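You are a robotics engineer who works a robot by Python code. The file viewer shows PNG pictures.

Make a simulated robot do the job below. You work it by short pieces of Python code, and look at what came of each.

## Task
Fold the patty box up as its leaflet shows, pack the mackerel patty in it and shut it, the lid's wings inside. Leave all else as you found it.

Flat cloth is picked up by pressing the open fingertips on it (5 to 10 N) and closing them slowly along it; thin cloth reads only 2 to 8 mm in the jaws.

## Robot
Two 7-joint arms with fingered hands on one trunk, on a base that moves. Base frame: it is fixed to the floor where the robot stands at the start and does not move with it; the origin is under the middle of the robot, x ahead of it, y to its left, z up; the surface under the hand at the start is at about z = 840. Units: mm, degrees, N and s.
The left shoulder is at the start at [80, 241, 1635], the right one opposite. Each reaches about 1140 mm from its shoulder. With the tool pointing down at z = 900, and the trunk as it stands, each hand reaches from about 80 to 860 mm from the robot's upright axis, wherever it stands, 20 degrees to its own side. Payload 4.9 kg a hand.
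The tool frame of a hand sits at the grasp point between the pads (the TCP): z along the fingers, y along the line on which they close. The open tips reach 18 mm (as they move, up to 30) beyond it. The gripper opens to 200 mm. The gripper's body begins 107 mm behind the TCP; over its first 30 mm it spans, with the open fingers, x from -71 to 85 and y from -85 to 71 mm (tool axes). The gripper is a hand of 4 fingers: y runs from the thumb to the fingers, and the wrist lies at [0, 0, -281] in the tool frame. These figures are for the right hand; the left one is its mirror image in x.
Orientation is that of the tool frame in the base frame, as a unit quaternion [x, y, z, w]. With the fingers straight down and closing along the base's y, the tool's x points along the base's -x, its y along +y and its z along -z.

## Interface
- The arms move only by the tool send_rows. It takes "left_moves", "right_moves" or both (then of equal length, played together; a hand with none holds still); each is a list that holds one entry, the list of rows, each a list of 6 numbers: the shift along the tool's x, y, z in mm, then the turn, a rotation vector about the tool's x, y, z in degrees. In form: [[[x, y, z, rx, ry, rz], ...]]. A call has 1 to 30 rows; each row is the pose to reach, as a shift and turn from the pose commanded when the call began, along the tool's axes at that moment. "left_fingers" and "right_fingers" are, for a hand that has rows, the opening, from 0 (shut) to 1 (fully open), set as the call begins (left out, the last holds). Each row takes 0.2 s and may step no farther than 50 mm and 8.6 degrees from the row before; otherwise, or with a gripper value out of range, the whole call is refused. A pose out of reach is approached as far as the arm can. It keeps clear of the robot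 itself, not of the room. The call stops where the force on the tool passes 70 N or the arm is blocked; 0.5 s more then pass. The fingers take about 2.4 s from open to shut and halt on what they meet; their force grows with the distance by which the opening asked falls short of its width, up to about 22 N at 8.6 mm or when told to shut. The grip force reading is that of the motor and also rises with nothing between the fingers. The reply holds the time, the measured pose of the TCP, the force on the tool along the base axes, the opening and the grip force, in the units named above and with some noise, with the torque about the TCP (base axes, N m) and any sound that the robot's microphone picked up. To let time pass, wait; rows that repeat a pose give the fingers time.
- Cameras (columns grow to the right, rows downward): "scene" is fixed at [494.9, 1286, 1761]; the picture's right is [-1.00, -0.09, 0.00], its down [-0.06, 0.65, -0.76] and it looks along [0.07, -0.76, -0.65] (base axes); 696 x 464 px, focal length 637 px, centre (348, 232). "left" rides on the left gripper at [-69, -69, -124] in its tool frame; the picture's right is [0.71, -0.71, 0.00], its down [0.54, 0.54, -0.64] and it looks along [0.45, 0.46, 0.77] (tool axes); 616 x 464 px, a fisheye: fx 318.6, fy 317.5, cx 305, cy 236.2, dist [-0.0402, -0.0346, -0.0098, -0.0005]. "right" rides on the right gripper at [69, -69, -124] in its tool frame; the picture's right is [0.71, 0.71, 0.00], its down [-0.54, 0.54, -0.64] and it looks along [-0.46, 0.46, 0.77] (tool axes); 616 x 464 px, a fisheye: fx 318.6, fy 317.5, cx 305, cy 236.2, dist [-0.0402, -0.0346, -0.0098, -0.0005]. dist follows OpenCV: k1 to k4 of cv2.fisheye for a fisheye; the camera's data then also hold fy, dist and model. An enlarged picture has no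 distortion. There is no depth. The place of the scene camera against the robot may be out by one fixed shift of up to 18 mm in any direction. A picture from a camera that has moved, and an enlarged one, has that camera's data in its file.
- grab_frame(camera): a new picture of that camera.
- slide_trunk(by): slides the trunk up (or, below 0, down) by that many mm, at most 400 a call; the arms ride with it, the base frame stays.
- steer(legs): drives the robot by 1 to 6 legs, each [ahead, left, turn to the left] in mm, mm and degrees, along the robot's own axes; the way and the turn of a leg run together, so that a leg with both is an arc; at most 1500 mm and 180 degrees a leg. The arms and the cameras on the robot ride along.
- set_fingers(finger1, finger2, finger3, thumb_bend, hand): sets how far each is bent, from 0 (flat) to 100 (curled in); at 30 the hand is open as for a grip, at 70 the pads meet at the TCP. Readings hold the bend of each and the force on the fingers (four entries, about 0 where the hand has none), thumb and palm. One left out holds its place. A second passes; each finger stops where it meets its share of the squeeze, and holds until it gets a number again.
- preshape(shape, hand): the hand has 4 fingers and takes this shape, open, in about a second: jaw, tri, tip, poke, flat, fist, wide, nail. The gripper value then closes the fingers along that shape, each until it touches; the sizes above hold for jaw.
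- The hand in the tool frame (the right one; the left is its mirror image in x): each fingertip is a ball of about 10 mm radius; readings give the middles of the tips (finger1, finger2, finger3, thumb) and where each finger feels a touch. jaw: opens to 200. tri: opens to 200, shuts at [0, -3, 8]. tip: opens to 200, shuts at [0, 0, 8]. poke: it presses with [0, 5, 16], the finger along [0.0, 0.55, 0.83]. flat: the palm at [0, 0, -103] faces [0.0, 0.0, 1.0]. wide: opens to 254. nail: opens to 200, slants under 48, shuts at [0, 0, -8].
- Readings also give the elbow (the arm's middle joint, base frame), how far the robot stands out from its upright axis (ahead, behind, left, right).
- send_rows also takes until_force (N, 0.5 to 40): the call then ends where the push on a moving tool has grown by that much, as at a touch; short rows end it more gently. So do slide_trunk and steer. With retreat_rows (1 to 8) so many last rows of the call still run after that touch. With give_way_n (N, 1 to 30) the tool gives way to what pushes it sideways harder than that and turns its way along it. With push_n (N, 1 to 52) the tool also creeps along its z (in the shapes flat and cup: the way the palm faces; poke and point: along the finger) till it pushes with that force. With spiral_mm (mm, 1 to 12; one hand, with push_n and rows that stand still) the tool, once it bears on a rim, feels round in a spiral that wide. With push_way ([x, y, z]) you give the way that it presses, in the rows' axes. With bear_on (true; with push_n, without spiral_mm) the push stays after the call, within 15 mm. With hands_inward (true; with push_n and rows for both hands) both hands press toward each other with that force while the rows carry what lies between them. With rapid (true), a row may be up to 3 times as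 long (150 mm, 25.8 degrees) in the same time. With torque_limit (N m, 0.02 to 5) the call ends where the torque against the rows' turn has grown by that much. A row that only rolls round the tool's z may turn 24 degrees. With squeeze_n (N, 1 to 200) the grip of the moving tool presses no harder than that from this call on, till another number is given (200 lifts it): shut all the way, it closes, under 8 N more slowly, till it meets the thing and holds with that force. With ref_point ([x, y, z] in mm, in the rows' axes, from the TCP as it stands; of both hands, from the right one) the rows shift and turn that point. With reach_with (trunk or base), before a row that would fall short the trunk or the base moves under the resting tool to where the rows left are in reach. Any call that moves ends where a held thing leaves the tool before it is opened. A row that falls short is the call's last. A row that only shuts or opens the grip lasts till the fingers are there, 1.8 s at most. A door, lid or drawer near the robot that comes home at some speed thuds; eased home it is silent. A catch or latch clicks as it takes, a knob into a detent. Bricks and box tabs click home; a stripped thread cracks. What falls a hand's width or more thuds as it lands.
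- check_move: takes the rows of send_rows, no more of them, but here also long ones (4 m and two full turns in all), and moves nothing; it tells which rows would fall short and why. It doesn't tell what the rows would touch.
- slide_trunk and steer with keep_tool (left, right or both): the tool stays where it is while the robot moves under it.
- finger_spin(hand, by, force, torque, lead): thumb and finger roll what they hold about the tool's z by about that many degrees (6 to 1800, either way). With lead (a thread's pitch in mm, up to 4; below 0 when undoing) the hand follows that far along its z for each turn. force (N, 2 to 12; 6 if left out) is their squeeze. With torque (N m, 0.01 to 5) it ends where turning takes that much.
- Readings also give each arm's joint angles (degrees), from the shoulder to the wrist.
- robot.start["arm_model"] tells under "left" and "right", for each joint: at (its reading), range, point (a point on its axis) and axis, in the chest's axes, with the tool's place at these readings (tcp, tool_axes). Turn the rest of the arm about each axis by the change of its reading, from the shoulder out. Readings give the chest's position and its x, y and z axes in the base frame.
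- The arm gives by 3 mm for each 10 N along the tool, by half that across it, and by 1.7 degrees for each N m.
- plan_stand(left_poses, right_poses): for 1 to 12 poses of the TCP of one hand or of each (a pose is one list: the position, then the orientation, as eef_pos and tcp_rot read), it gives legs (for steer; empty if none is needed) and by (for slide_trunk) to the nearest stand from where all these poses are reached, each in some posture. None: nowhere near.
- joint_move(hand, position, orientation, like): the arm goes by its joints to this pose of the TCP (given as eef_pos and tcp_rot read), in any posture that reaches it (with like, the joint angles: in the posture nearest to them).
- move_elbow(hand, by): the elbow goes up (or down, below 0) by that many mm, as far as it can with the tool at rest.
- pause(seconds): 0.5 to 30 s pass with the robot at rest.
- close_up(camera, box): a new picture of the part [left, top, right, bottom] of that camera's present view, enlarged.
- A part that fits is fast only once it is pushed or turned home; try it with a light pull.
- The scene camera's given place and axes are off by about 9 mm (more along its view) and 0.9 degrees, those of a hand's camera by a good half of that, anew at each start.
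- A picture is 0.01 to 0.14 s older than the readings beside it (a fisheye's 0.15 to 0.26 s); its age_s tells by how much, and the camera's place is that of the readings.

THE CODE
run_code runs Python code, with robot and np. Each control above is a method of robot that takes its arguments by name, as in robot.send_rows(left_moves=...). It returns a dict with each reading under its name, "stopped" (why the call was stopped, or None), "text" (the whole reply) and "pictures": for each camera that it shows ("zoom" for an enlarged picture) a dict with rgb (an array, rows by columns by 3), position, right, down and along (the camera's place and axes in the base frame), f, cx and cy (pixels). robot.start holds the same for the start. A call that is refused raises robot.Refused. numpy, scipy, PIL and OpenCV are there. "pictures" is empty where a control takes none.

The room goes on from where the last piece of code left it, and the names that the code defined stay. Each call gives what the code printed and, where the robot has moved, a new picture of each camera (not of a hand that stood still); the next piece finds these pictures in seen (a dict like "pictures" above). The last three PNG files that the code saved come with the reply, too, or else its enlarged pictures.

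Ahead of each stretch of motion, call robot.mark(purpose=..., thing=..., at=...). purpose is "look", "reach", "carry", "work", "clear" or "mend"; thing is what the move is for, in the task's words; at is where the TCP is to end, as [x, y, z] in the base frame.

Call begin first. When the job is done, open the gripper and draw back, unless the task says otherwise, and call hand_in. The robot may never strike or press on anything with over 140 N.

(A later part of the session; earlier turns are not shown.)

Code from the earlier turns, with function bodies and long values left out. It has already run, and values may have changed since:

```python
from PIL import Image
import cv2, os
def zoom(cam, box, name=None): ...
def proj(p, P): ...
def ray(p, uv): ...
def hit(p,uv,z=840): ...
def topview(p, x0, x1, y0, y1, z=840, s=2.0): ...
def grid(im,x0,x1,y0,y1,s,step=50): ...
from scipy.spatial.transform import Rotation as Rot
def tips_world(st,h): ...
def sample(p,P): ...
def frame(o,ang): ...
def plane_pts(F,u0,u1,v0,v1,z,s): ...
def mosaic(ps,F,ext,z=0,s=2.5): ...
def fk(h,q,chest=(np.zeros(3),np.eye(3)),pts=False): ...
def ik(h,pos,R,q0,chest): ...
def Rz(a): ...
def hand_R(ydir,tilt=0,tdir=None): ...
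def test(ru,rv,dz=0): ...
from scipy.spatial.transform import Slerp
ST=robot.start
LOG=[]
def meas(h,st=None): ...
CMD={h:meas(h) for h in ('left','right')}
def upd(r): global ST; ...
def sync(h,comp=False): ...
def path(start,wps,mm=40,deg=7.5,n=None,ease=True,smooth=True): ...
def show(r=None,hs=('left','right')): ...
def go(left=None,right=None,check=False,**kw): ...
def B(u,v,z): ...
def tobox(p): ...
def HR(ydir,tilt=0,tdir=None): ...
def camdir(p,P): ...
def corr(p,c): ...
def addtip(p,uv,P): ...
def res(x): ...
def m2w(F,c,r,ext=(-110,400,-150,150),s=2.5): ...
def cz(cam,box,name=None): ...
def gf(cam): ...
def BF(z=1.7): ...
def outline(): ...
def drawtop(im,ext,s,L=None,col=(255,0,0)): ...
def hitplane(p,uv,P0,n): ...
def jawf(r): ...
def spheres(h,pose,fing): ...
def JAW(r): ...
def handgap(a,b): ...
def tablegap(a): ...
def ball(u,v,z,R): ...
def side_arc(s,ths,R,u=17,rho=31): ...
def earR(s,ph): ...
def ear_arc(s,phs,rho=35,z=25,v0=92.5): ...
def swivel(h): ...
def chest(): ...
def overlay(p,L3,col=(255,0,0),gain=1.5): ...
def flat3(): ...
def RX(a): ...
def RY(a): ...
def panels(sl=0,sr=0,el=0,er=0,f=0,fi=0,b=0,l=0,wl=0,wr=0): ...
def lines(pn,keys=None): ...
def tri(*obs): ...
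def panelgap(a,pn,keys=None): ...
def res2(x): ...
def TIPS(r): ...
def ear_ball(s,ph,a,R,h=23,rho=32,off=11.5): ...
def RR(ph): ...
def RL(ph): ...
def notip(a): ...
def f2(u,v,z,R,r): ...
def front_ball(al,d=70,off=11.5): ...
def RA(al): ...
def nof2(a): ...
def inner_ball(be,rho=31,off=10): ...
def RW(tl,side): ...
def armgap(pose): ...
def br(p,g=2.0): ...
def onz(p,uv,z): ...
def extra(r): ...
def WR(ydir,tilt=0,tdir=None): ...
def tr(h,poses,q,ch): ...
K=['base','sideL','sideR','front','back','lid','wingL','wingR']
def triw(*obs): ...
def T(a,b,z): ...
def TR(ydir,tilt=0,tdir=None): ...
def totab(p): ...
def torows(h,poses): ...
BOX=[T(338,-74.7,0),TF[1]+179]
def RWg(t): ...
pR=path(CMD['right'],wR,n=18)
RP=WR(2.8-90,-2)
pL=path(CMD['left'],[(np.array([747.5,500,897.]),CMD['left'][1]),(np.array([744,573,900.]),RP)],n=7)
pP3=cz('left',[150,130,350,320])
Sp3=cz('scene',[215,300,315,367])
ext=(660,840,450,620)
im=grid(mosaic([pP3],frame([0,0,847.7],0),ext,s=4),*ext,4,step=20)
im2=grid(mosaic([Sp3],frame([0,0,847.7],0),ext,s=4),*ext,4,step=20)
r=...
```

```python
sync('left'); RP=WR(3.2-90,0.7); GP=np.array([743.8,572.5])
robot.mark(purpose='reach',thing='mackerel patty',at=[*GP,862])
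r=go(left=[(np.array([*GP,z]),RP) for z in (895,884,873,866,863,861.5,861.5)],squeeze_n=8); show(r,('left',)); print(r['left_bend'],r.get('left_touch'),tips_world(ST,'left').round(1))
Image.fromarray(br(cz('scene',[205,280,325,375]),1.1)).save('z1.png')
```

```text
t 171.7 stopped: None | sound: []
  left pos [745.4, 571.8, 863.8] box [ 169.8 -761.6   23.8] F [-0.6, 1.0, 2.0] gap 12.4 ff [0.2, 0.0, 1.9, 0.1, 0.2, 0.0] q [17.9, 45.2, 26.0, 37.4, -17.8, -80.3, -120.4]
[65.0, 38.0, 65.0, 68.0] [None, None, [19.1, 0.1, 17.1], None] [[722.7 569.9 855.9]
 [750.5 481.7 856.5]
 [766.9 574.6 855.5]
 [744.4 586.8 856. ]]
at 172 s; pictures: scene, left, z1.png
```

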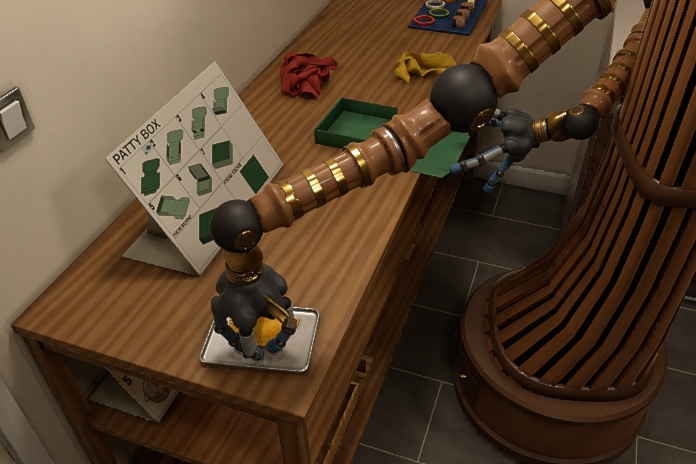

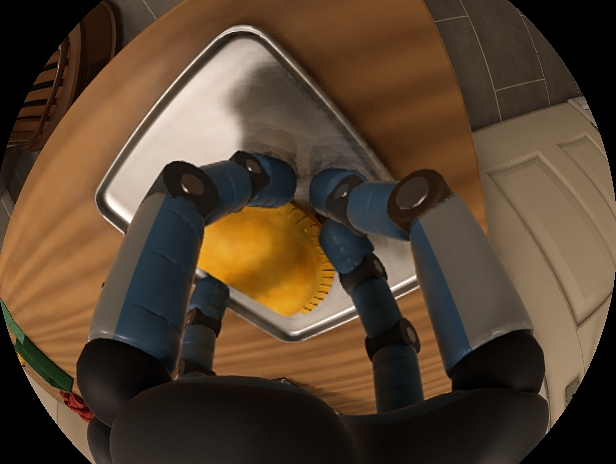

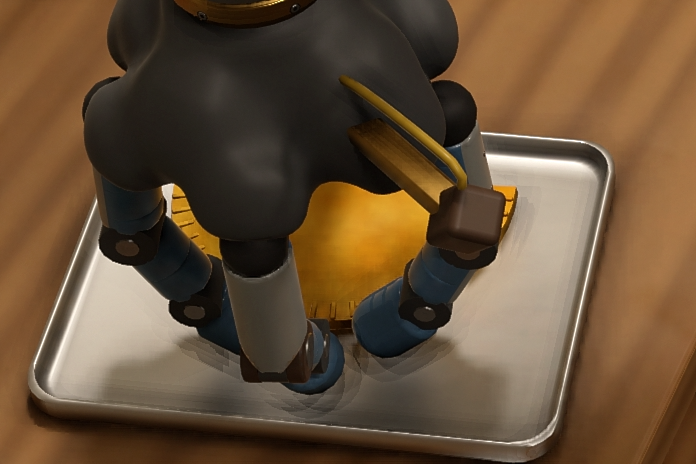

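```python
for l in LOG:
    if l.get('time',0)>156 and l.get('left_touch'):
        p,R=meas('left',l)
        print(l['time'],p,[None if t is None else (p+R@np.array(t)).round(1) for t in l['left_touch']],tips_world(l,'left')[:,2].round(1),l['left_finger forces'])
Image.fromarray(br(cz('left',[255,165,385,295]),1.4)).save('z1.png')
Image.fromarray(br(cz('scene',[240,335,295,372]),1.3)).save('z2.png')
```

```text
158.2 [748.9 495.3 864.9] [array([711.8, 498.2, 855.2]), None, array([787.7, 502. , 857.1]), array([746.1, 569. , 848.4])] [857.1 858.7 856.5 852.9] [4.1, 0.1, 4.6, 0.0, 10.4, 0.1]
171.7 [745.4 571.8 863.8] [None, None, array([764.5, 572.6, 846.7]), None] [855.9 856.5 855.5 856. ] [0.2, 0.0, 1.9, 0.1, 0.2, 0.0]
at 172 s; pictures: z1.png, z2.png
```

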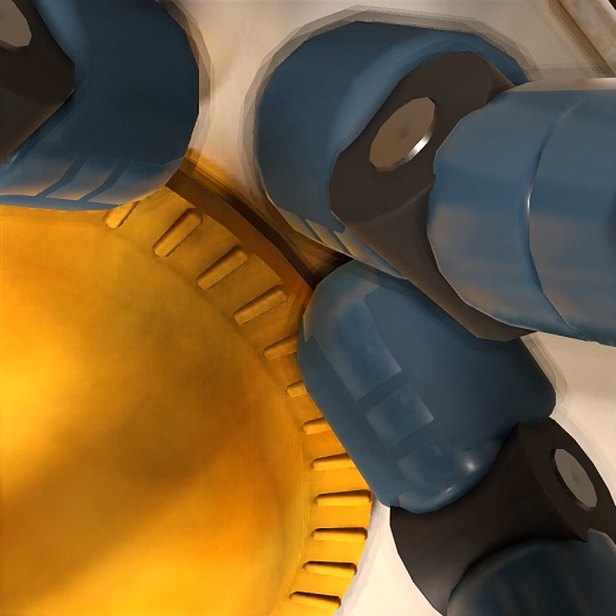

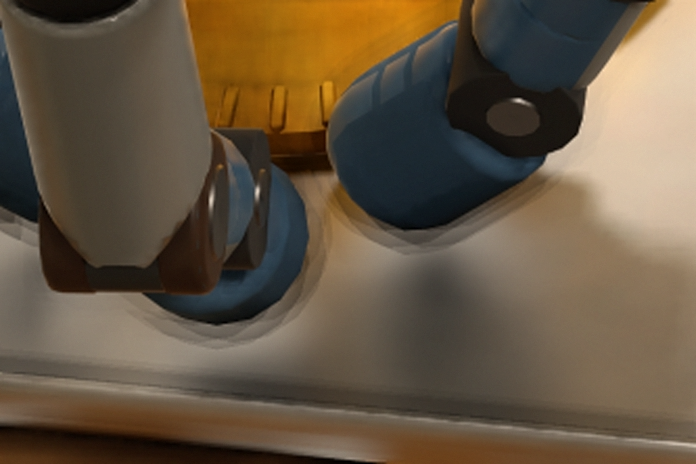

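```python
r=upd(robot.set_fingers(finger2=50,hand='left')); print(r['left_bend'],r['left_finger forces'])
if r['left_finger forces'][1]<4: r=upd(robot.pause(seconds=1.0))
p,R=meas('left'); show(r,('left',)); print(r['left_bend'],r['left_fingertips'],r['left_touch'],[None if t is None else (p+R@np.array(t)).round(1) for t in r['left_touch']],r['left_gripper_force'])
Image.fromarray(br(cz('left',[255,165,385,295]),1.4)).save('z1.png')
```

```text
[65.0, 43.0, 65.0, 68.0] [1.2, 2.3, 2.3, 0.0, 0.3, 0.0]
t 174.0 stopped: None | sound: []
  left pos [744.1, 570.8, 864.6] box [ 170.8 -760.3   24.6] F [-0.3, -0.7, 2.3] gap 10.6 ff [1.3, 2.1, 2.5, 0.1, 0.4, 0.0] q [17.9, 45.2, 26.0, 37.4, -17.8, -80.3, -120.4]
[66.0, 43.0, 65.0, 68.0] [[-21.3, -1.1, 7.4], [-0.4, 77.3, 8.9], [21.6, -1.7, 8.3], [-0.2, -15.1, 7.6]] [[-20.2, 7.0, 12.6], [0.1, 69.3, 9.7], [19.3, 1.6, 15.9], [0.7, -16.3, 19.2]] [array([724.3, 562.5, 852.1]), array([748.1, 501.5, 855.7]), array([763.5, 570.1, 848.7]), array([743.9, 586.9, 845.2])] 3.2
at 174 s; pictures: scene, z1.png
```

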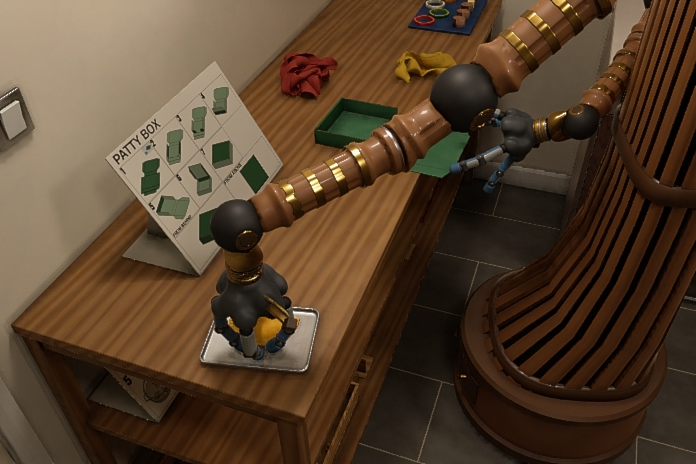

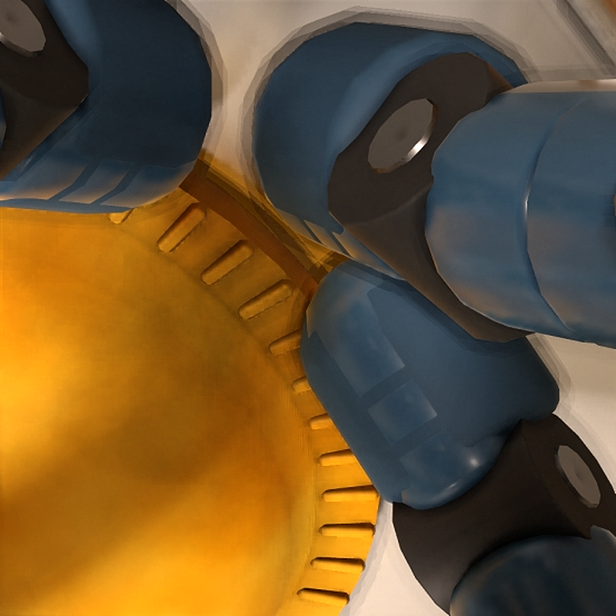

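```python
r=upd(robot.set_fingers(finger2=60,hand='left'))
p,R=meas('left'); show(r,('left',)); print(r['left_bend'],r['left_fingertips'],r['left_touch'],[None if t is None else (p+R@np.array(t)).round(1) for t in r['left_touch']],r['left_gripper_force'])
```

```text
t 174.8 stopped: None | sound: []
  left pos [743.3, 572.2, 863.6] box [ 172.  -761.4   23.6] F [-0.2, -0.5, 2.7] gap 11.7 ff [2.5, 2.7, 0.9, 0.1, 1.6, 0.0] q [17.9, 45.2, 26.0, 37.4, -17.9, -80.3, -120.4]
[65.0, 43.0, 65.0, 68.0] [[-22.9, 0.3, 7.3], [-0.4, 77.3, 8.9], [21.6, -1.7, 8.3], [-0.5, -14.0, 7.9]] [[-21.5, 6.4, 12.9], [0.2, 68.8, 9.8], [18.8, 4.6, 13.2], [1.0, -15.2, 19.9]] [array([722.2, 564.5, 850.8]), array([747.4, 503.4, 854.5]), array([762.3, 568.5, 850.4]), array([743.5, 587.2, 843.5])] 4.1
at 175 s; pictures: scene
```

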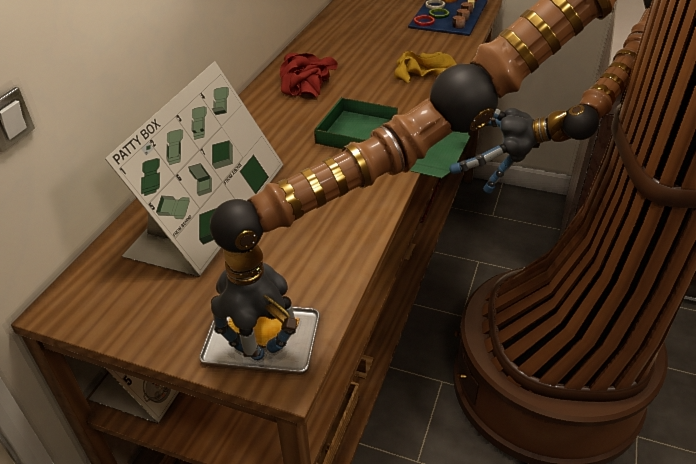

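```python
GPn=np.array([743.8,572.0])
r=go(left=[(np.array([*GPn,862.8]),RP)],squeeze_n=21)
r=upd(robot.set_fingers(finger2=60,hand='left'))
p,R=meas('left'); show(r,('left',)); print(r['left_bend'],r['left_fingertips'],r['left_touch'],r['left_gripper_force'])
if r['left_finger forces'][1]>4.5:
    robot.mark(purpose='carry',thing='mackerel patty',at=[*GPn,878])
    r=go(left=[(np.array([*GPn,z]),RP) for z in (865,869,874,878,878,878,878)]); show(r,('left',)); print(extra(r),r['left_bend'],r['left_fingertips'],r.get('left_touch'),r.get('left_mean force'))
Image.fromarray(br(cz('scene',[205,280,325,375]),1.1)).save('z1.png')
```

```text
t 176.1 stopped: None | sound: []
  left pos [743.1, 572.2, 864.6] box [ 172.2 -761.4   24.6] F [0.3, 1.1, 1.9] gap 12.1 ff [4.6, 5.9, 1.6, 0.0, 0.0, 0.0] q [17.9, 45.1, 26.0, 37.5, -17.8, -80.5, -120.5]
[65.0, 43.0, 65.0, 68.0] [[-22.3, -0.3, 8.3], [1.2, 76.4, 8.0], [21.9, -2.4, 8.4], [-0.4, -15.7, 7.9]] [[-21.2, 6.1, 13.5], [0.0, 69.2, 9.3], [18.9, 5.7, 13.3], None] 6.8
t 177.6 stopped: None | sound: []
  left pos [742.6, 570.0, 877.2] box [ 172.1 -759.1   37.2] F [0.3, 0.2, -1.5] gap 14.2 ff [3.9, 5.1, 1.9, 0.1, 0.1, 0.1] q [16.8, 43.9, 26.0, 42.2, -17.3, -83.6, -120.9]
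[] [64.0, 44.0, 65.0, 68.0] [[-24.0, 1.4, 8.9], [1.2, 76.4, 8.0], [21.9, -2.4, 8.4], [-0.4, -15.7, 7.9]] [[-22.9, 6.8, 19.4], [1.5, 67.7, 11.3], [19.2, 4.3, 19.7], None] [-0.01, -0.11, -0.81]
at 178 s; pictures: scene, left, z1.png
```

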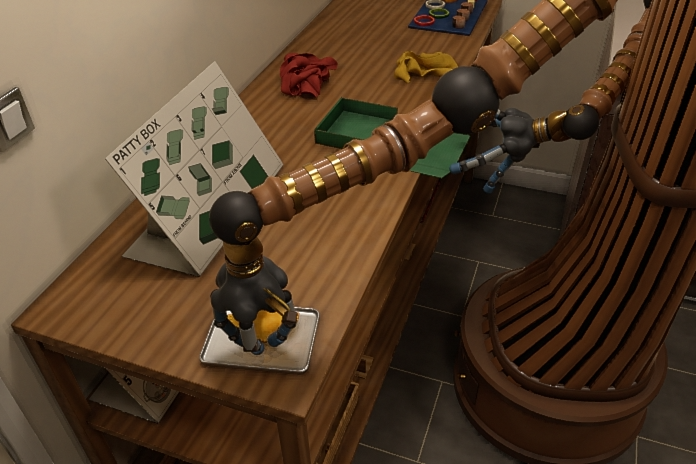

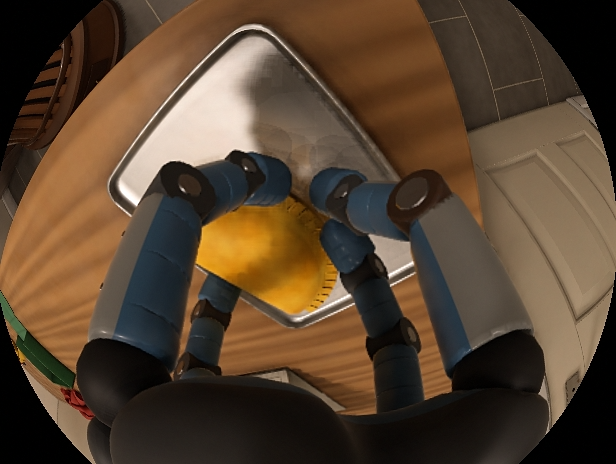

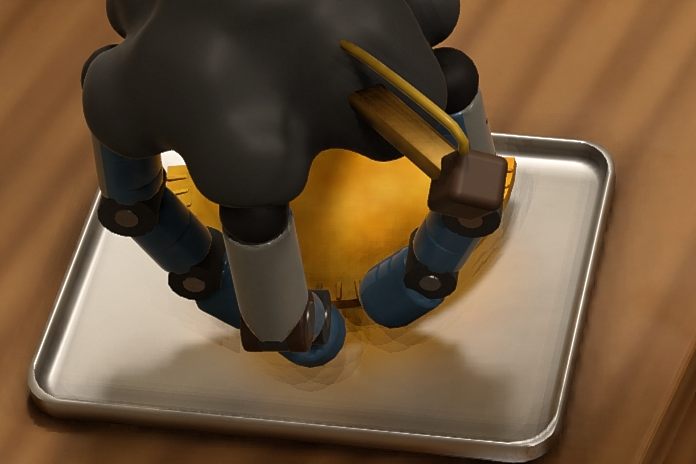

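```python
from PIL import Image
ps=gf('scene'); pl=gf('left'); pr=gf('right')
Image.fromarray(cv2.resize(ps['rgb'],None,fx=1.6,fy=1.6,interpolation=cv2.INTER_CUBIC)).save('a.png')
Image.fromarray(cv2.resize(pl['rgb'],None,fx=1.6,fy=1.6,interpolation=cv2.INTER_CUBIC)).save('b.png')
Image.fromarray(cv2.resize(pr['rgb'],None,fx=1.6,fy=1.6,interpolation=cv2.INTER_CUBIC)).save('c.png')
```

```text
at 178 s; pictures: a.png, b.png, c.png
```

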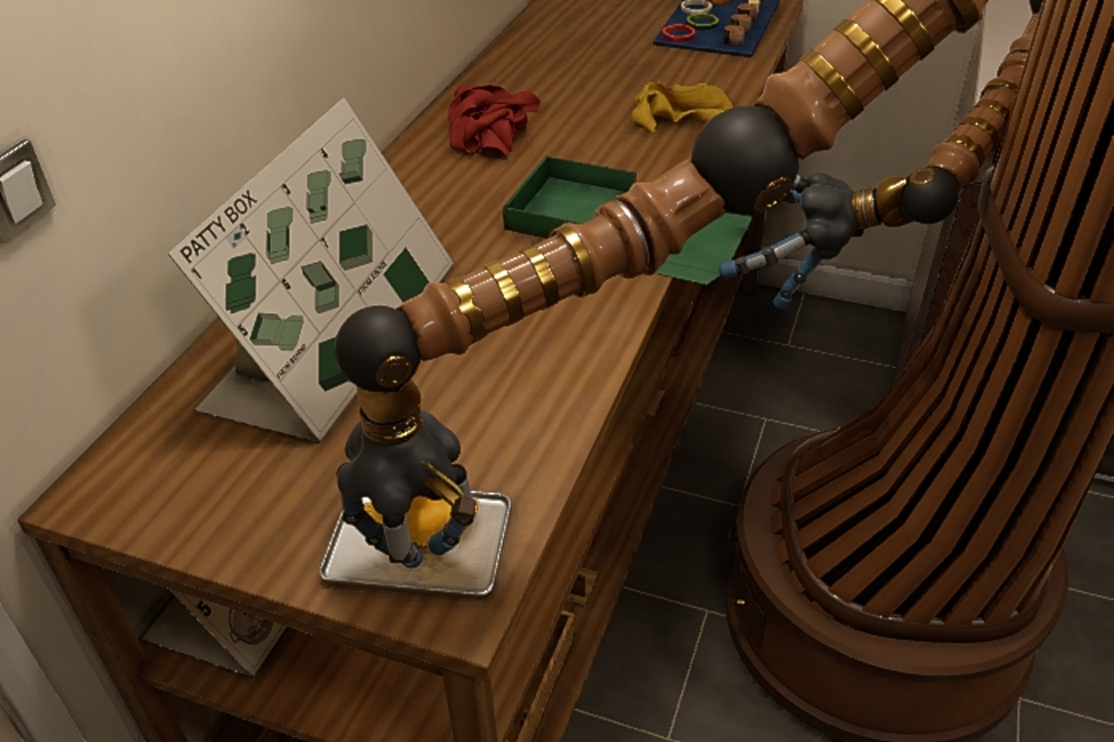

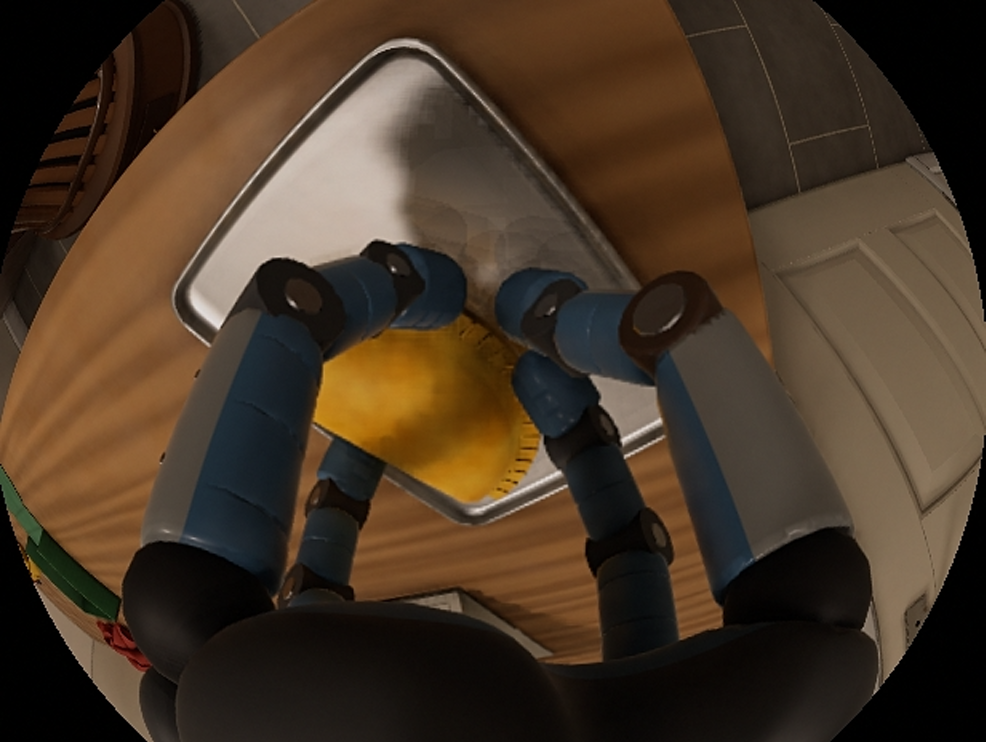

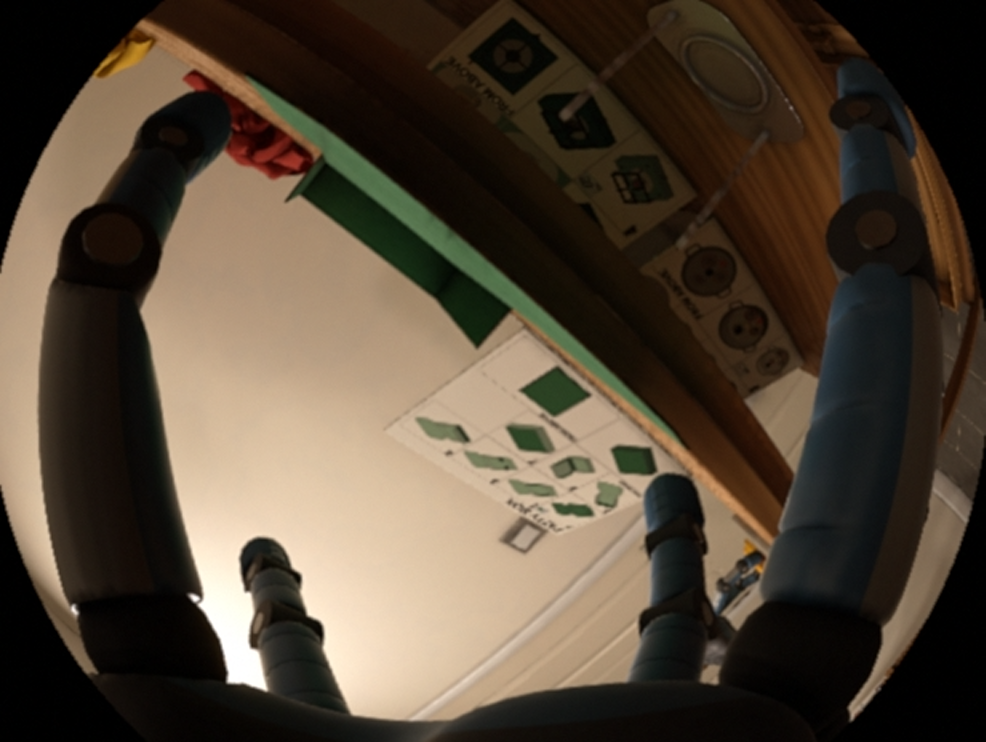

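```python
z1=cz('scene',[200,290,330,380]); z2=cz('left',[180,140,380,330]); z3=cz('right',[420,320,500,400])
Image.fromarray(br(z1,1.3) if not isinstance(br(z1,1.3),Image.Image) else np.array(br(z1,1.3))).save('a.png')
Image.fromarray(np.array(br(z2,1.6))).save('b.png')
Image.fromarray(np.array(br(z3,2.0))).save('c.png')
for l in LOG[-6:]:
    print(l.get('time'),l.get('left_eef_pos'),l.get('left_touch'),l.get('left_finger forces'),l.get('left_fingertips'),l.get('left_mean force'))
```

```text
173.0 [744.3, 570.7, 864.5] [[-20.4, 6.9, 12.4], [-0.1, 69.9, 9.8], [19.3, 0.6, 17.4], [2.1, -16.1, 18.8]] [1.2, 2.3, 2.3, 0.0, 0.3, 0.0] [[-22.1, -0.1, 8.4], [0.0, 77.9, 8.9], [21.6, -1.7, 8.3], [-0.2, -15.1, 7.6]] [0.47, 0.19, 1.98]
174.0 [744.1, 570.8, 864.6] [[-20.2, 7.0, 12.6], [0.1, 69.3, 9.7], [19.3, 1.6, 15.9], [0.7, -16.3, 19.2]] [1.3, 2.1, 2.5, 0.1, 0.4, 0.0] [[-21.3, -1.1, 7.4], [-0.4, 77.3, 8.9], [21.6, -1.7, 8.3], [-0.2, -15.1, 7.6]] [0.58, -0.38, 2.59]
174.8 [743.3, 572.2, 863.6] [[-21.5, 6.4, 12.9], [0.2, 68.8, 9.8], [18.8, 4.6, 13.2], [1.0, -15.2, 19.9]] [2.5, 2.7, 0.9, 0.1, 1.6, 0.0] [[-22.9, 0.3, 7.3], [-0.4, 77.3, 8.9], [21.6, -1.7, 8.3], [-0.5, -14.0, 7.9]] [0.6, -0.49, 2.55]
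175.3 [742.7, 572.0, 864.3] [[-20.4, 7.4, 12.9], [0.3, 69.5, 10.2], [19.0, 4.0, 15.1], None] [1.5, 2.4, 2.3, 0.1, 0.1, 0.0] [[-21.6, -1.0, 7.9], [1.2, 77.0, 8.4], [21.9, -2.4, 8.4], [-0.4, -15.7, 7.9]] None
176.1 [743.1, 572.2, 864.6] [[-21.2, 6.1, 13.5], [0.0, 69.2, 9.3], [18.9, 5.7, 13.3], None] [4.6, 5.9, 1.6, 0.0, 0.0, 0.0] [[-22.3, -0.3, 8.3], [1.2, 76.4, 8.0], [21.9, -2.4, 8.4], [-0.4, -15.7, 7.9]] [0.63, -0.67, 2.55]
177.6 [742.6, 570.0, 877.2] [[-22.9, 6.8, 19.4], [1.5, 67.7, 11.3], [19.2, 4.3, 19.7], None] [3.9, 5.1, 1.9, 0.1, 0.1, 0.1] [[-24.0, 1.4, 8.9], [1.2, 76.4, 8.0], [21.9, -2.4, 8.4], [-0.4, -15.7, 7.9]] [-0.01, -0.11, -0.81]
at 178 s; pictures: a.png, b.png, c.png
```

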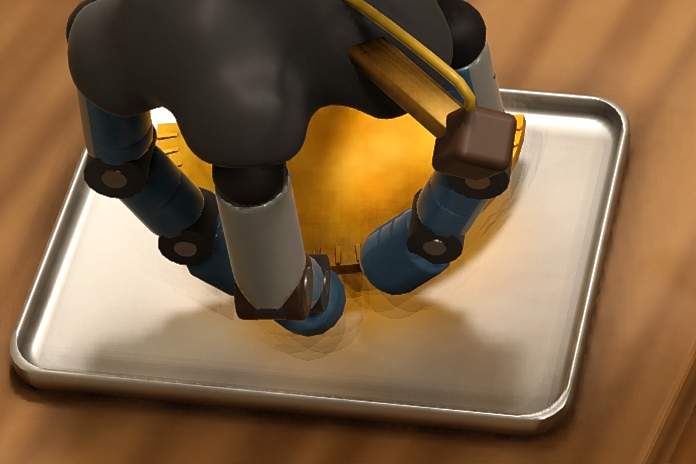

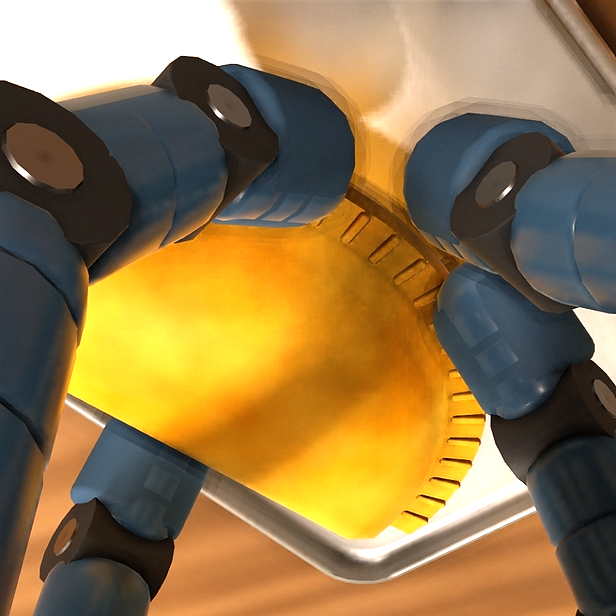

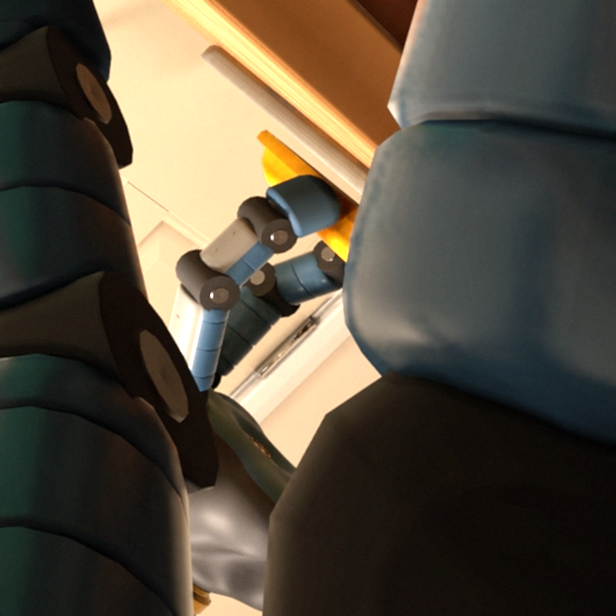

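```python
r=upd(robot.pause(seconds=2))
print(r['left_touch'],r['left_finger forces'],r['left_fingertips'],r.get('left_mean force'))
z2b=cz('left',[180,140,380,330])
print(np.abs(z2b['rgb'].astype(float)-z2['rgb']).mean())
zs=cz('scene',[300,80,500,213])
pn=panels(88,88,90,90,90,180)
Image.fromarray(overlay(zs,lines(pn,K),gain=1.5)).save('a.png')
zr=cz('right',[130,20,450,300])
Image.fromarray(overlay(zr,lines(pn,K),gain=2.5)).save('b.png')
Image.fromarray(np.array(br(z2b,1.6))).save('c.png')
```

```text
[[-23.0, 6.7, 18.7], [0.9, 68.5, 11.6], [19.8, 3.6, 19.0], None] [3.9, 5.0, 2.0, 0.0, 0.0, 0.0] [[-24.0, 1.4, 8.9], [1.2, 76.4, 8.0], [21.9, -2.4, 8.4], [-0.4, -15.7, 7.9]] [0.04, -0.17, -1.08]
5.464806635464103
at 180 s; pictures: scene, a.png, b.png, c.png
```

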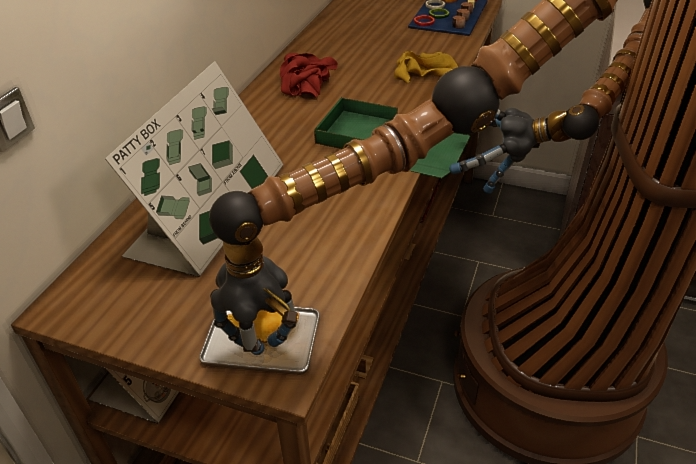

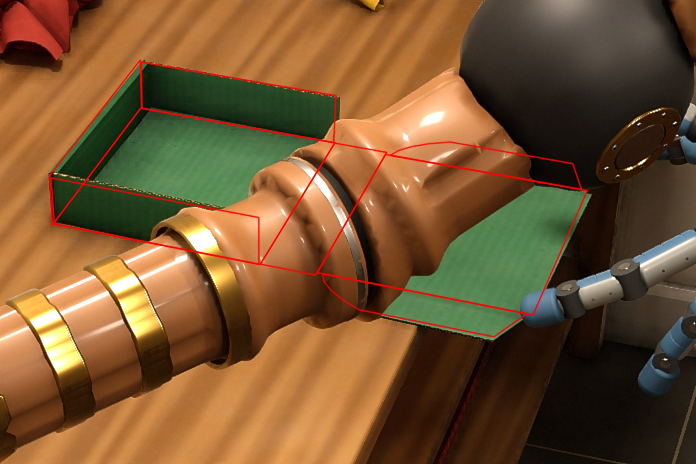

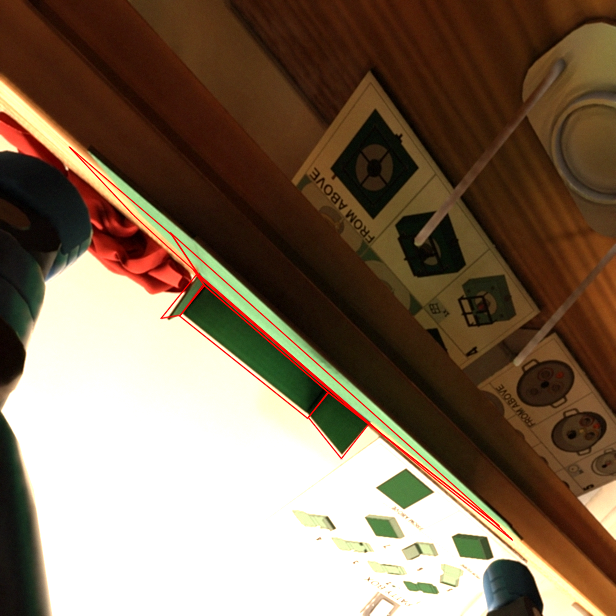

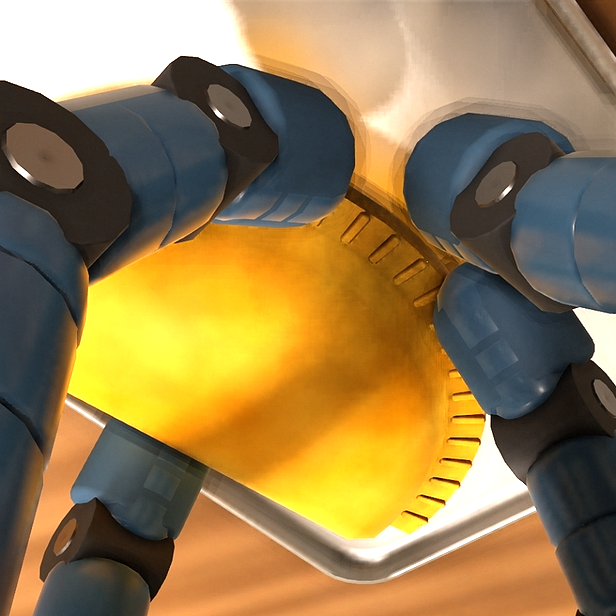

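```python
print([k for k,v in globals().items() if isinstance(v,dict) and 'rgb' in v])
pL,RL=meas('left')
def tool2w(P): return np.array(P,float)@RL.T+pL
def ovw(p,Ls,cols,gain=1.5):
    im=np.clip(p['rgb']*gain,0,255).astype(np.uint8).copy()
    for l,c in zip(Ls,cols):
        uv=proj(p,np.array(l,float)); cv2.polylines(im,[(np.clip(uv,-2e4,2e4)*16).astype(np.int32)],False,c,1,cv2.LINE_AA,4)
    return im
th=np.linspace(0,np.pi,40)
def halfmoon(z,cx=0,cy=69,r=67.5): 
    P=np.stack([cx+r*np.cos(th),cy-r*np.sin(th),z+0*th],1); return np.vstack([P,P[:1]])
Ls=[tool2w(halfmoon(13)),tool2w(halfmoon(19.4))]
za=cz('left',[230,150,370,320]); zb=cz('scene',[225,300,305,365]); zc=cz('right',[445,330,475,360])
Image.fromarray(ovw(za,Ls,[(255,0,0),(0,255,255)],1.5)).save('a.png')
Image.fromarray(ovw(zb,Ls,[(255,0,0),(0,255,255)],1.2)).save('b.png')
Image.fromarray(ovw(zc,Ls,[(255,0,0),(0,255,255)],1.5)).save('c.png')
```

```text
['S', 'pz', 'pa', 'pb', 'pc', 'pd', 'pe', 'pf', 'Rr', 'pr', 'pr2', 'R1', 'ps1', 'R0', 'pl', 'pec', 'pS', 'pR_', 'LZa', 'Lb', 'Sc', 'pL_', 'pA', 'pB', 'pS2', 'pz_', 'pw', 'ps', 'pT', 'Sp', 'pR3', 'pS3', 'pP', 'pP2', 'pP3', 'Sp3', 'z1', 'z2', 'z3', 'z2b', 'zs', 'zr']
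at 180 s; pictures: a.png, b.png, c.png
```

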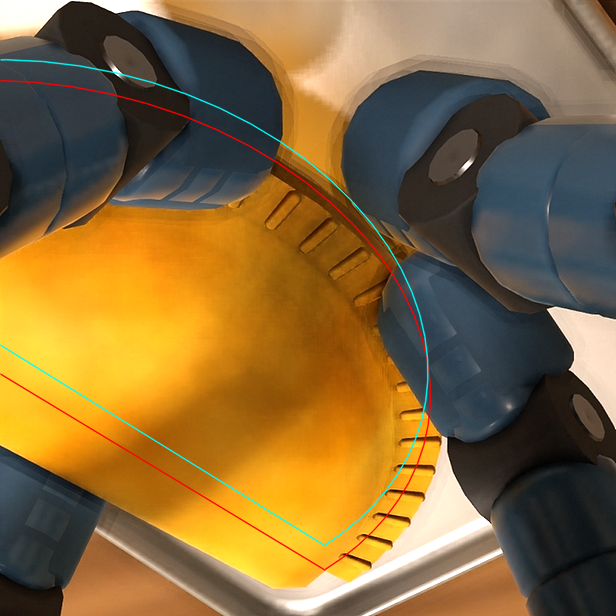

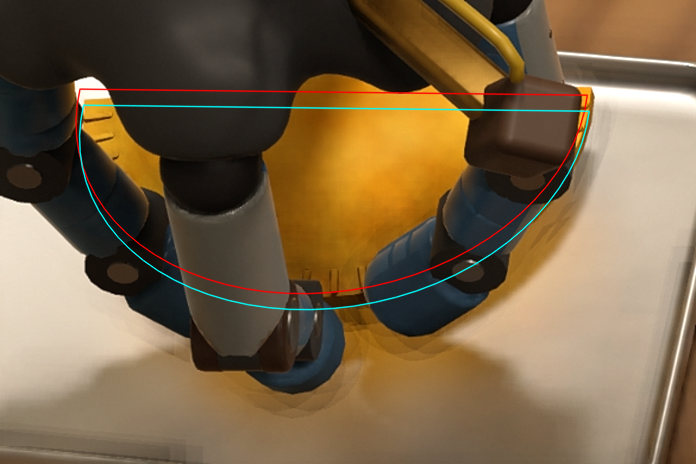

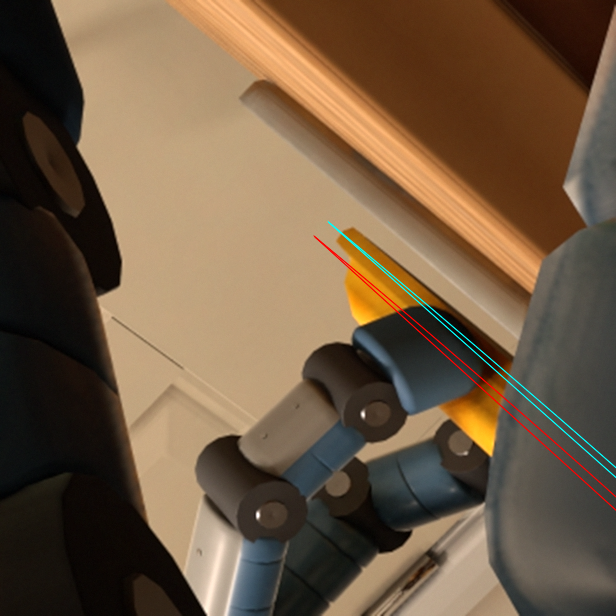

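```python
print(jawf(22),jawf(77),jawf(86))
BOX=[BOX[0]+Rz(BOX[1])@np.array([1.5,0,0]),BOX[1]]
pn=panels(88,88,90,90,90,180)
print(totab(pL),tobox(pL))
keys=['sideL','sideR','front','inner']
for yd in (90,100,109):
  for u in (82,88):
    for v in (-40,-30,-24,-18):
        pose=(B(u,v,22.5),HR(yd))
        a=spheres('left',pose,[jawf(24),jawf(77),jawf(22),jawf(15)])
        b=spheres('left',pose,[jawf(24),jawf(84),jawf(22),jawf(15)])
        hm=np.array([tobox(x) for x in halfmoon(19)@pose[1].T+pose[0]])
        print(yd,u,v,panelgap(a,pn,keys),panelgap(b,pn,keys),hm[:,0].min().round(),hm[:,0].max().round(),hm[:,1].min().round(),hm[:,1].max().round())
```

```text
[(np.float64(58.0), np.float64(-112.0)), (np.float64(62.3469387755102), np.float64(-49.46938775510204)), (np.float64(41.02040816326531), np.float64(-12.489795918367347)), (np.float64(22.0), np.float64(8.0))] [(np.float64(58.0), np.float64(-112.0)), (np.float64(88.52941176470588), np.float64(-55.05882352941177)), (np.float64(86.29411764705883), np.float64(-15.411764705882353)), (np.float64(77.0), np.float64(8.0))] [(np.float64(58.0), np.float64(-112.0)), (np.float64(90.29411764705883), np.float64(-55.588235294117645)), (np.float64(91.94117647058823), np.float64(-16.11764705882353)), (np.float64(86.0), np.float64(8.0))]
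[179.24953171 687.19230398  37.3       ] [ 170.52314398 -759.0056864    37.3       ]
90 82 -40 (-2.2, 'f4.1', 'sideR') (-2.2, 'f4.1', 'sideR') 15.0 149.0 -38.0 29.0
90 82 -30 (5.8, 'f4.1', 'sideR') (5.8, 'f4.1', 'sideR') 15.0 149.0 -28.0 39.0
90 82 -24 (11.0, 'f4.1', 'sideR') (11.0, 'f4.1', 'sideR') 15.0 149.0 -22.0 45.0
90 82 -18 (11.0, 'f2.1', 'sideL') (7.2, 'f2.1', 'sideL') 15.0 149.0 -16.0 51.0
90 88 -40 (-2.2, 'f4.1', 'sideR') (-2.2, 'f4.1', 'sideR') 21.0 155.0 -38.0 29.0
90 88 -30 (5.8, 'f4.1', 'sideR') (5.8, 'f4.1', 'sideR') 21.0 156.0 -28.0 39.0
90 88 -24 (11.0, 'f4.1', 'sideR') (11.0, 'f4.1', 'sideR') 21.0 156.0 -22.0 45.0
90 88 -18 (11.0, 'f2.1', 'sideL') (7.2, 'f2.1', 'sideL') 21.0 156.0 -16.0 51.0
100 82 -40 (-1.6, 'f4.1', 'sideR') (-1.6, 'f4.1', 'sideR') 4.0 138.0 -40.0 40.0
100 82 -30 (6.4, 'f4.1', 'sideR') (6.4, 'f4.1', 'sideR') 4.0 138.0 -30.0 50.0
100 82 -24 (11.6, 'f4.1', 'sideR') (11.6, 'f4.1', 'sideR') 4.0 138.0 -24.0 56.0
100 82 -18 (12.3, 'f2.1', 'sideL') (8.5, 'f2.1', 'sideL') 4.0 138.0 -18.0 62.0
100 88 -40 (-1.6, 'f4.1', 'sideR') (-1.6, 'f4.1', 'sideR') 10.0 144.0 -40.0 40.0
100 88 -30 (6.4, 'f4.1', 'sideR') (6.4, 'f4.1', 'sideR') 10.0 144.0 -30.0 50.0
100 88 -24 (11.6, 'f4.1', 'sideR') (11.6, 'f4.1', 'sideR') 10.0 144.0 -24.0 56.0
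100 88 -18 (12.3, 'f2.1', 'sideL') (8.5, 'f2.1', 'sideL') 10.0 144.0 -18.0 62.0
109 82 -40 (-0.2, 'f4.1', 'sideR') (-0.2, 'f4.1', 'sideR') -4.0 127.0 -42.0 47.0
109 82 -30 (8.0, 'f4.1', 'sideR') (8.0, 'f4.1', 'sideR') -4.0 127.0 -32.0 57.0
109 82 -24 (13.2, 'f4.1', 'sideR') (13.2, 'f4.1', 'sideR') -4.0 127.0 -26.0 63.0
109 82 -18 (15.7, 'f2.1', 'sideL') (12.1, 'f2.1', 'sideL') -4.0 127.0 -20.0 69.0
109 88 -40 (-0.2, 'f4.1', 'sideR') (-0.2, 'f4.1', 'sideR') 2.0 133.0 -42.0 47.0
109 88 -30 (8.0, 'f4.1', 'sideR') (8.0, 'f4.1', 'sideR') 2.0 133.0 -32.0 57.0
109 88 -24 (13.2, 'f4.1', 'sideR') (13.2, 'f4.1', 'sideR') 2.0 133.0 -26.0 63.0
109 88 -18 (15.7, 'f2.1', 'sideL') (12.1, 'f2.1', 'sideL') 2.0 133.0 -20.0 69.0
at 180 s; pictures: none, as the robot has not moved
```

```python
sync('left') if False else None
p0,R0_=CMD['left']; print(p0,meas('left')[0])
PL=B(87,-22,22.5); RPl=HR(90)
sl=Slerp([0,1],Rot.from_matrix(np.array([R0_,RPl])))
top=B(87,-22,80)
rows=[]
N=26
for i in range(1,N+1):
    t=i/N
    # smooth start and end
    tt=np.clip((t-0.04)/0.96,0,1); a=0.2
    s=(tt**2/(2*a*(1-a)) if tt<a else (tt-a/2)/(1-a) if tt<1-a else 1-(1-tt)**2/(2*a*(1-a)))
    p=p0*(1-s)+top*s
    zt=np.interp(t,[0,0.04,0.15,0.6,0.75,1],[p0[2],p0[2]+5,p0[2]+20,915,922,920])
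    p[2]=zt
    rows.append((p,sl([s]).as_matrix()[0]))
for p,R in rows[::2]+rows[-1:]:
    a=spheres('left',(p,R),[jawf(24),jawf(77),jawf(22),jawf(15)])
    print(totab(p).round(),panelgap(a,pn,keys),handgap(a,spheres('right',meas('right'),TIPS(110))))
print(max(np.linalg.norm(rows[i+1][0]-rows[i][0]) for i in range(N-1)))
go(left=rows+[(PL,RPl)],check=True);
```

```text
[743.8 572.  878. ] [742.6 569.9 877.3]
[180. 690.  43.] (573.7, 'f2.1', 'sideR') (np.float64(593.2), np.str_('f2.1'), np.str_('f2.tip'))
[181. 675.  53.] (559.8, 'f2.1', 'sideR') (np.float64(581.1), np.str_('f2.1'), np.str_('f2.tip'))
[185. 631.  60.] (515.9, 'f2.1', 'sideR') (np.float64(542.6), np.str_('f2.1'), np.str_('f2.tip'))
[192. 561.  63.] (445.5, 'f2.1', 'sideR') (np.float64(482.3), np.str_('f2.1'), np.str_('f2.tip'))
[199. 487.  65.] (371.4, 'f2.1', 'sideR') (np.float64(422.2), np.str_('f2.1'), np.str_('f2.tip'))
[206. 413.  68.] (297.7, 'f2.1', 'sideR') (np.float64(367.4), np.str_('f2.1'), np.str_('f2.tip'))
[213. 338.  71.] (224.8, 'f2.1', 'sideR') (np.float64(320.2), np.str_('f2.2'), np.str_('f2.tip'))
[220. 264.  74.] (152.9, 'f2.2', 'sideR') (np.float64(282.2), np.str_('f1.1'), np.str_('f2.tip'))
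[227. 190.  78.] (84.2, 'f2.2', 'sideR') (np.float64(242.8), np.str_('f1.1'), np.str_('f2.tip'))
[234. 116.  81.] (24.1, 'f2.tip', 'sideR') (np.float64(219.5), np.str_('f1.1'), np.str_('f2.tip'))
[241.  42.  82.] (25.2, 'f1.tip', 'sideR') (np.float64(184.3), np.str_('f1.0'), np.str_('f3.tip'))
[247. -18.  81.] (25.8, 'f4.2', 'sideR') (np.float64(166.0), np.str_('f1.0'), np.str_('f3.tip'))
[250. -47.  80.] (39.4, 'f2.tip', 'sideL') (np.float64(163.1), np.str_('f1.0'), np.str_('f3.tip'))
[250. -51.  80.] (36.2, 'f2.tip', 'sideL') (np.float64(163.0), np.str_('f1.0'), np.str_('f3.tip'))
37.30219329704668
every row is in reach
left fingertips at the last pose, as now bent (base frame): [[603.0, -158.0, 854.0], [607.0, -237.0, 854.0], [648.0, -167.0, 855.0], [630.0, -149.0, 855.0]]
at 180 s; pictures: scene
```

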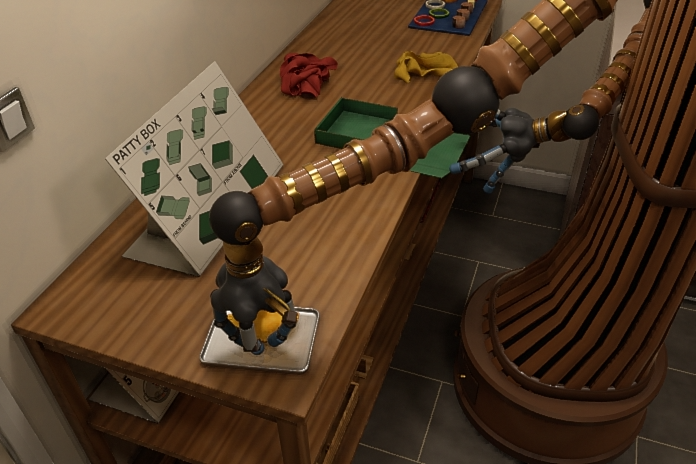

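```python
robot.mark(purpose="carry",thing="mackerel patty",at=[float(x) for x in PL.round()])
r=go(left=rows); show(r,('left',)); print(extra(r)); print(r['left_touch'],r['left_finger forces'])
pl=gf('left'); zs=cz('scene',[280,60,480,193])
pn=panels(88,88,90,90,90,180)
Image.fromarray(overlay(zs,lines(pn,K),gain=1.5)).save('a.png')
Image.fromarray(cv2.resize(overlay(pl,lines(pn,K),gain=1.8),None,fx=1.7,fy=1.7,interpolation=cv2.INTER_CUBIC)).save('b.png')
```

```text
t 185.8 stopped: None | sound: []
  left pos [627.2, -162.3, 920.6] box [ 85.  -22.7  80.6] F [0.0, 0.1, -1.2] gap 14.7 ff [3.4, 5.0, 2.1, 0.0, 0.1, 0.0] q [-44.4, 31.1, 13.5, 68.0, -6.8, -98.3, -73.7]
[]
[[-23.2, 6.9, 20.1], [0.6, 68.4, 11.5], [20.1, 4.1, 18.9], None] [3.4, 5.0, 2.1, 0.0, 0.1, 0.0]
at 186 s; pictures: scene, left, a.png, b.png
```

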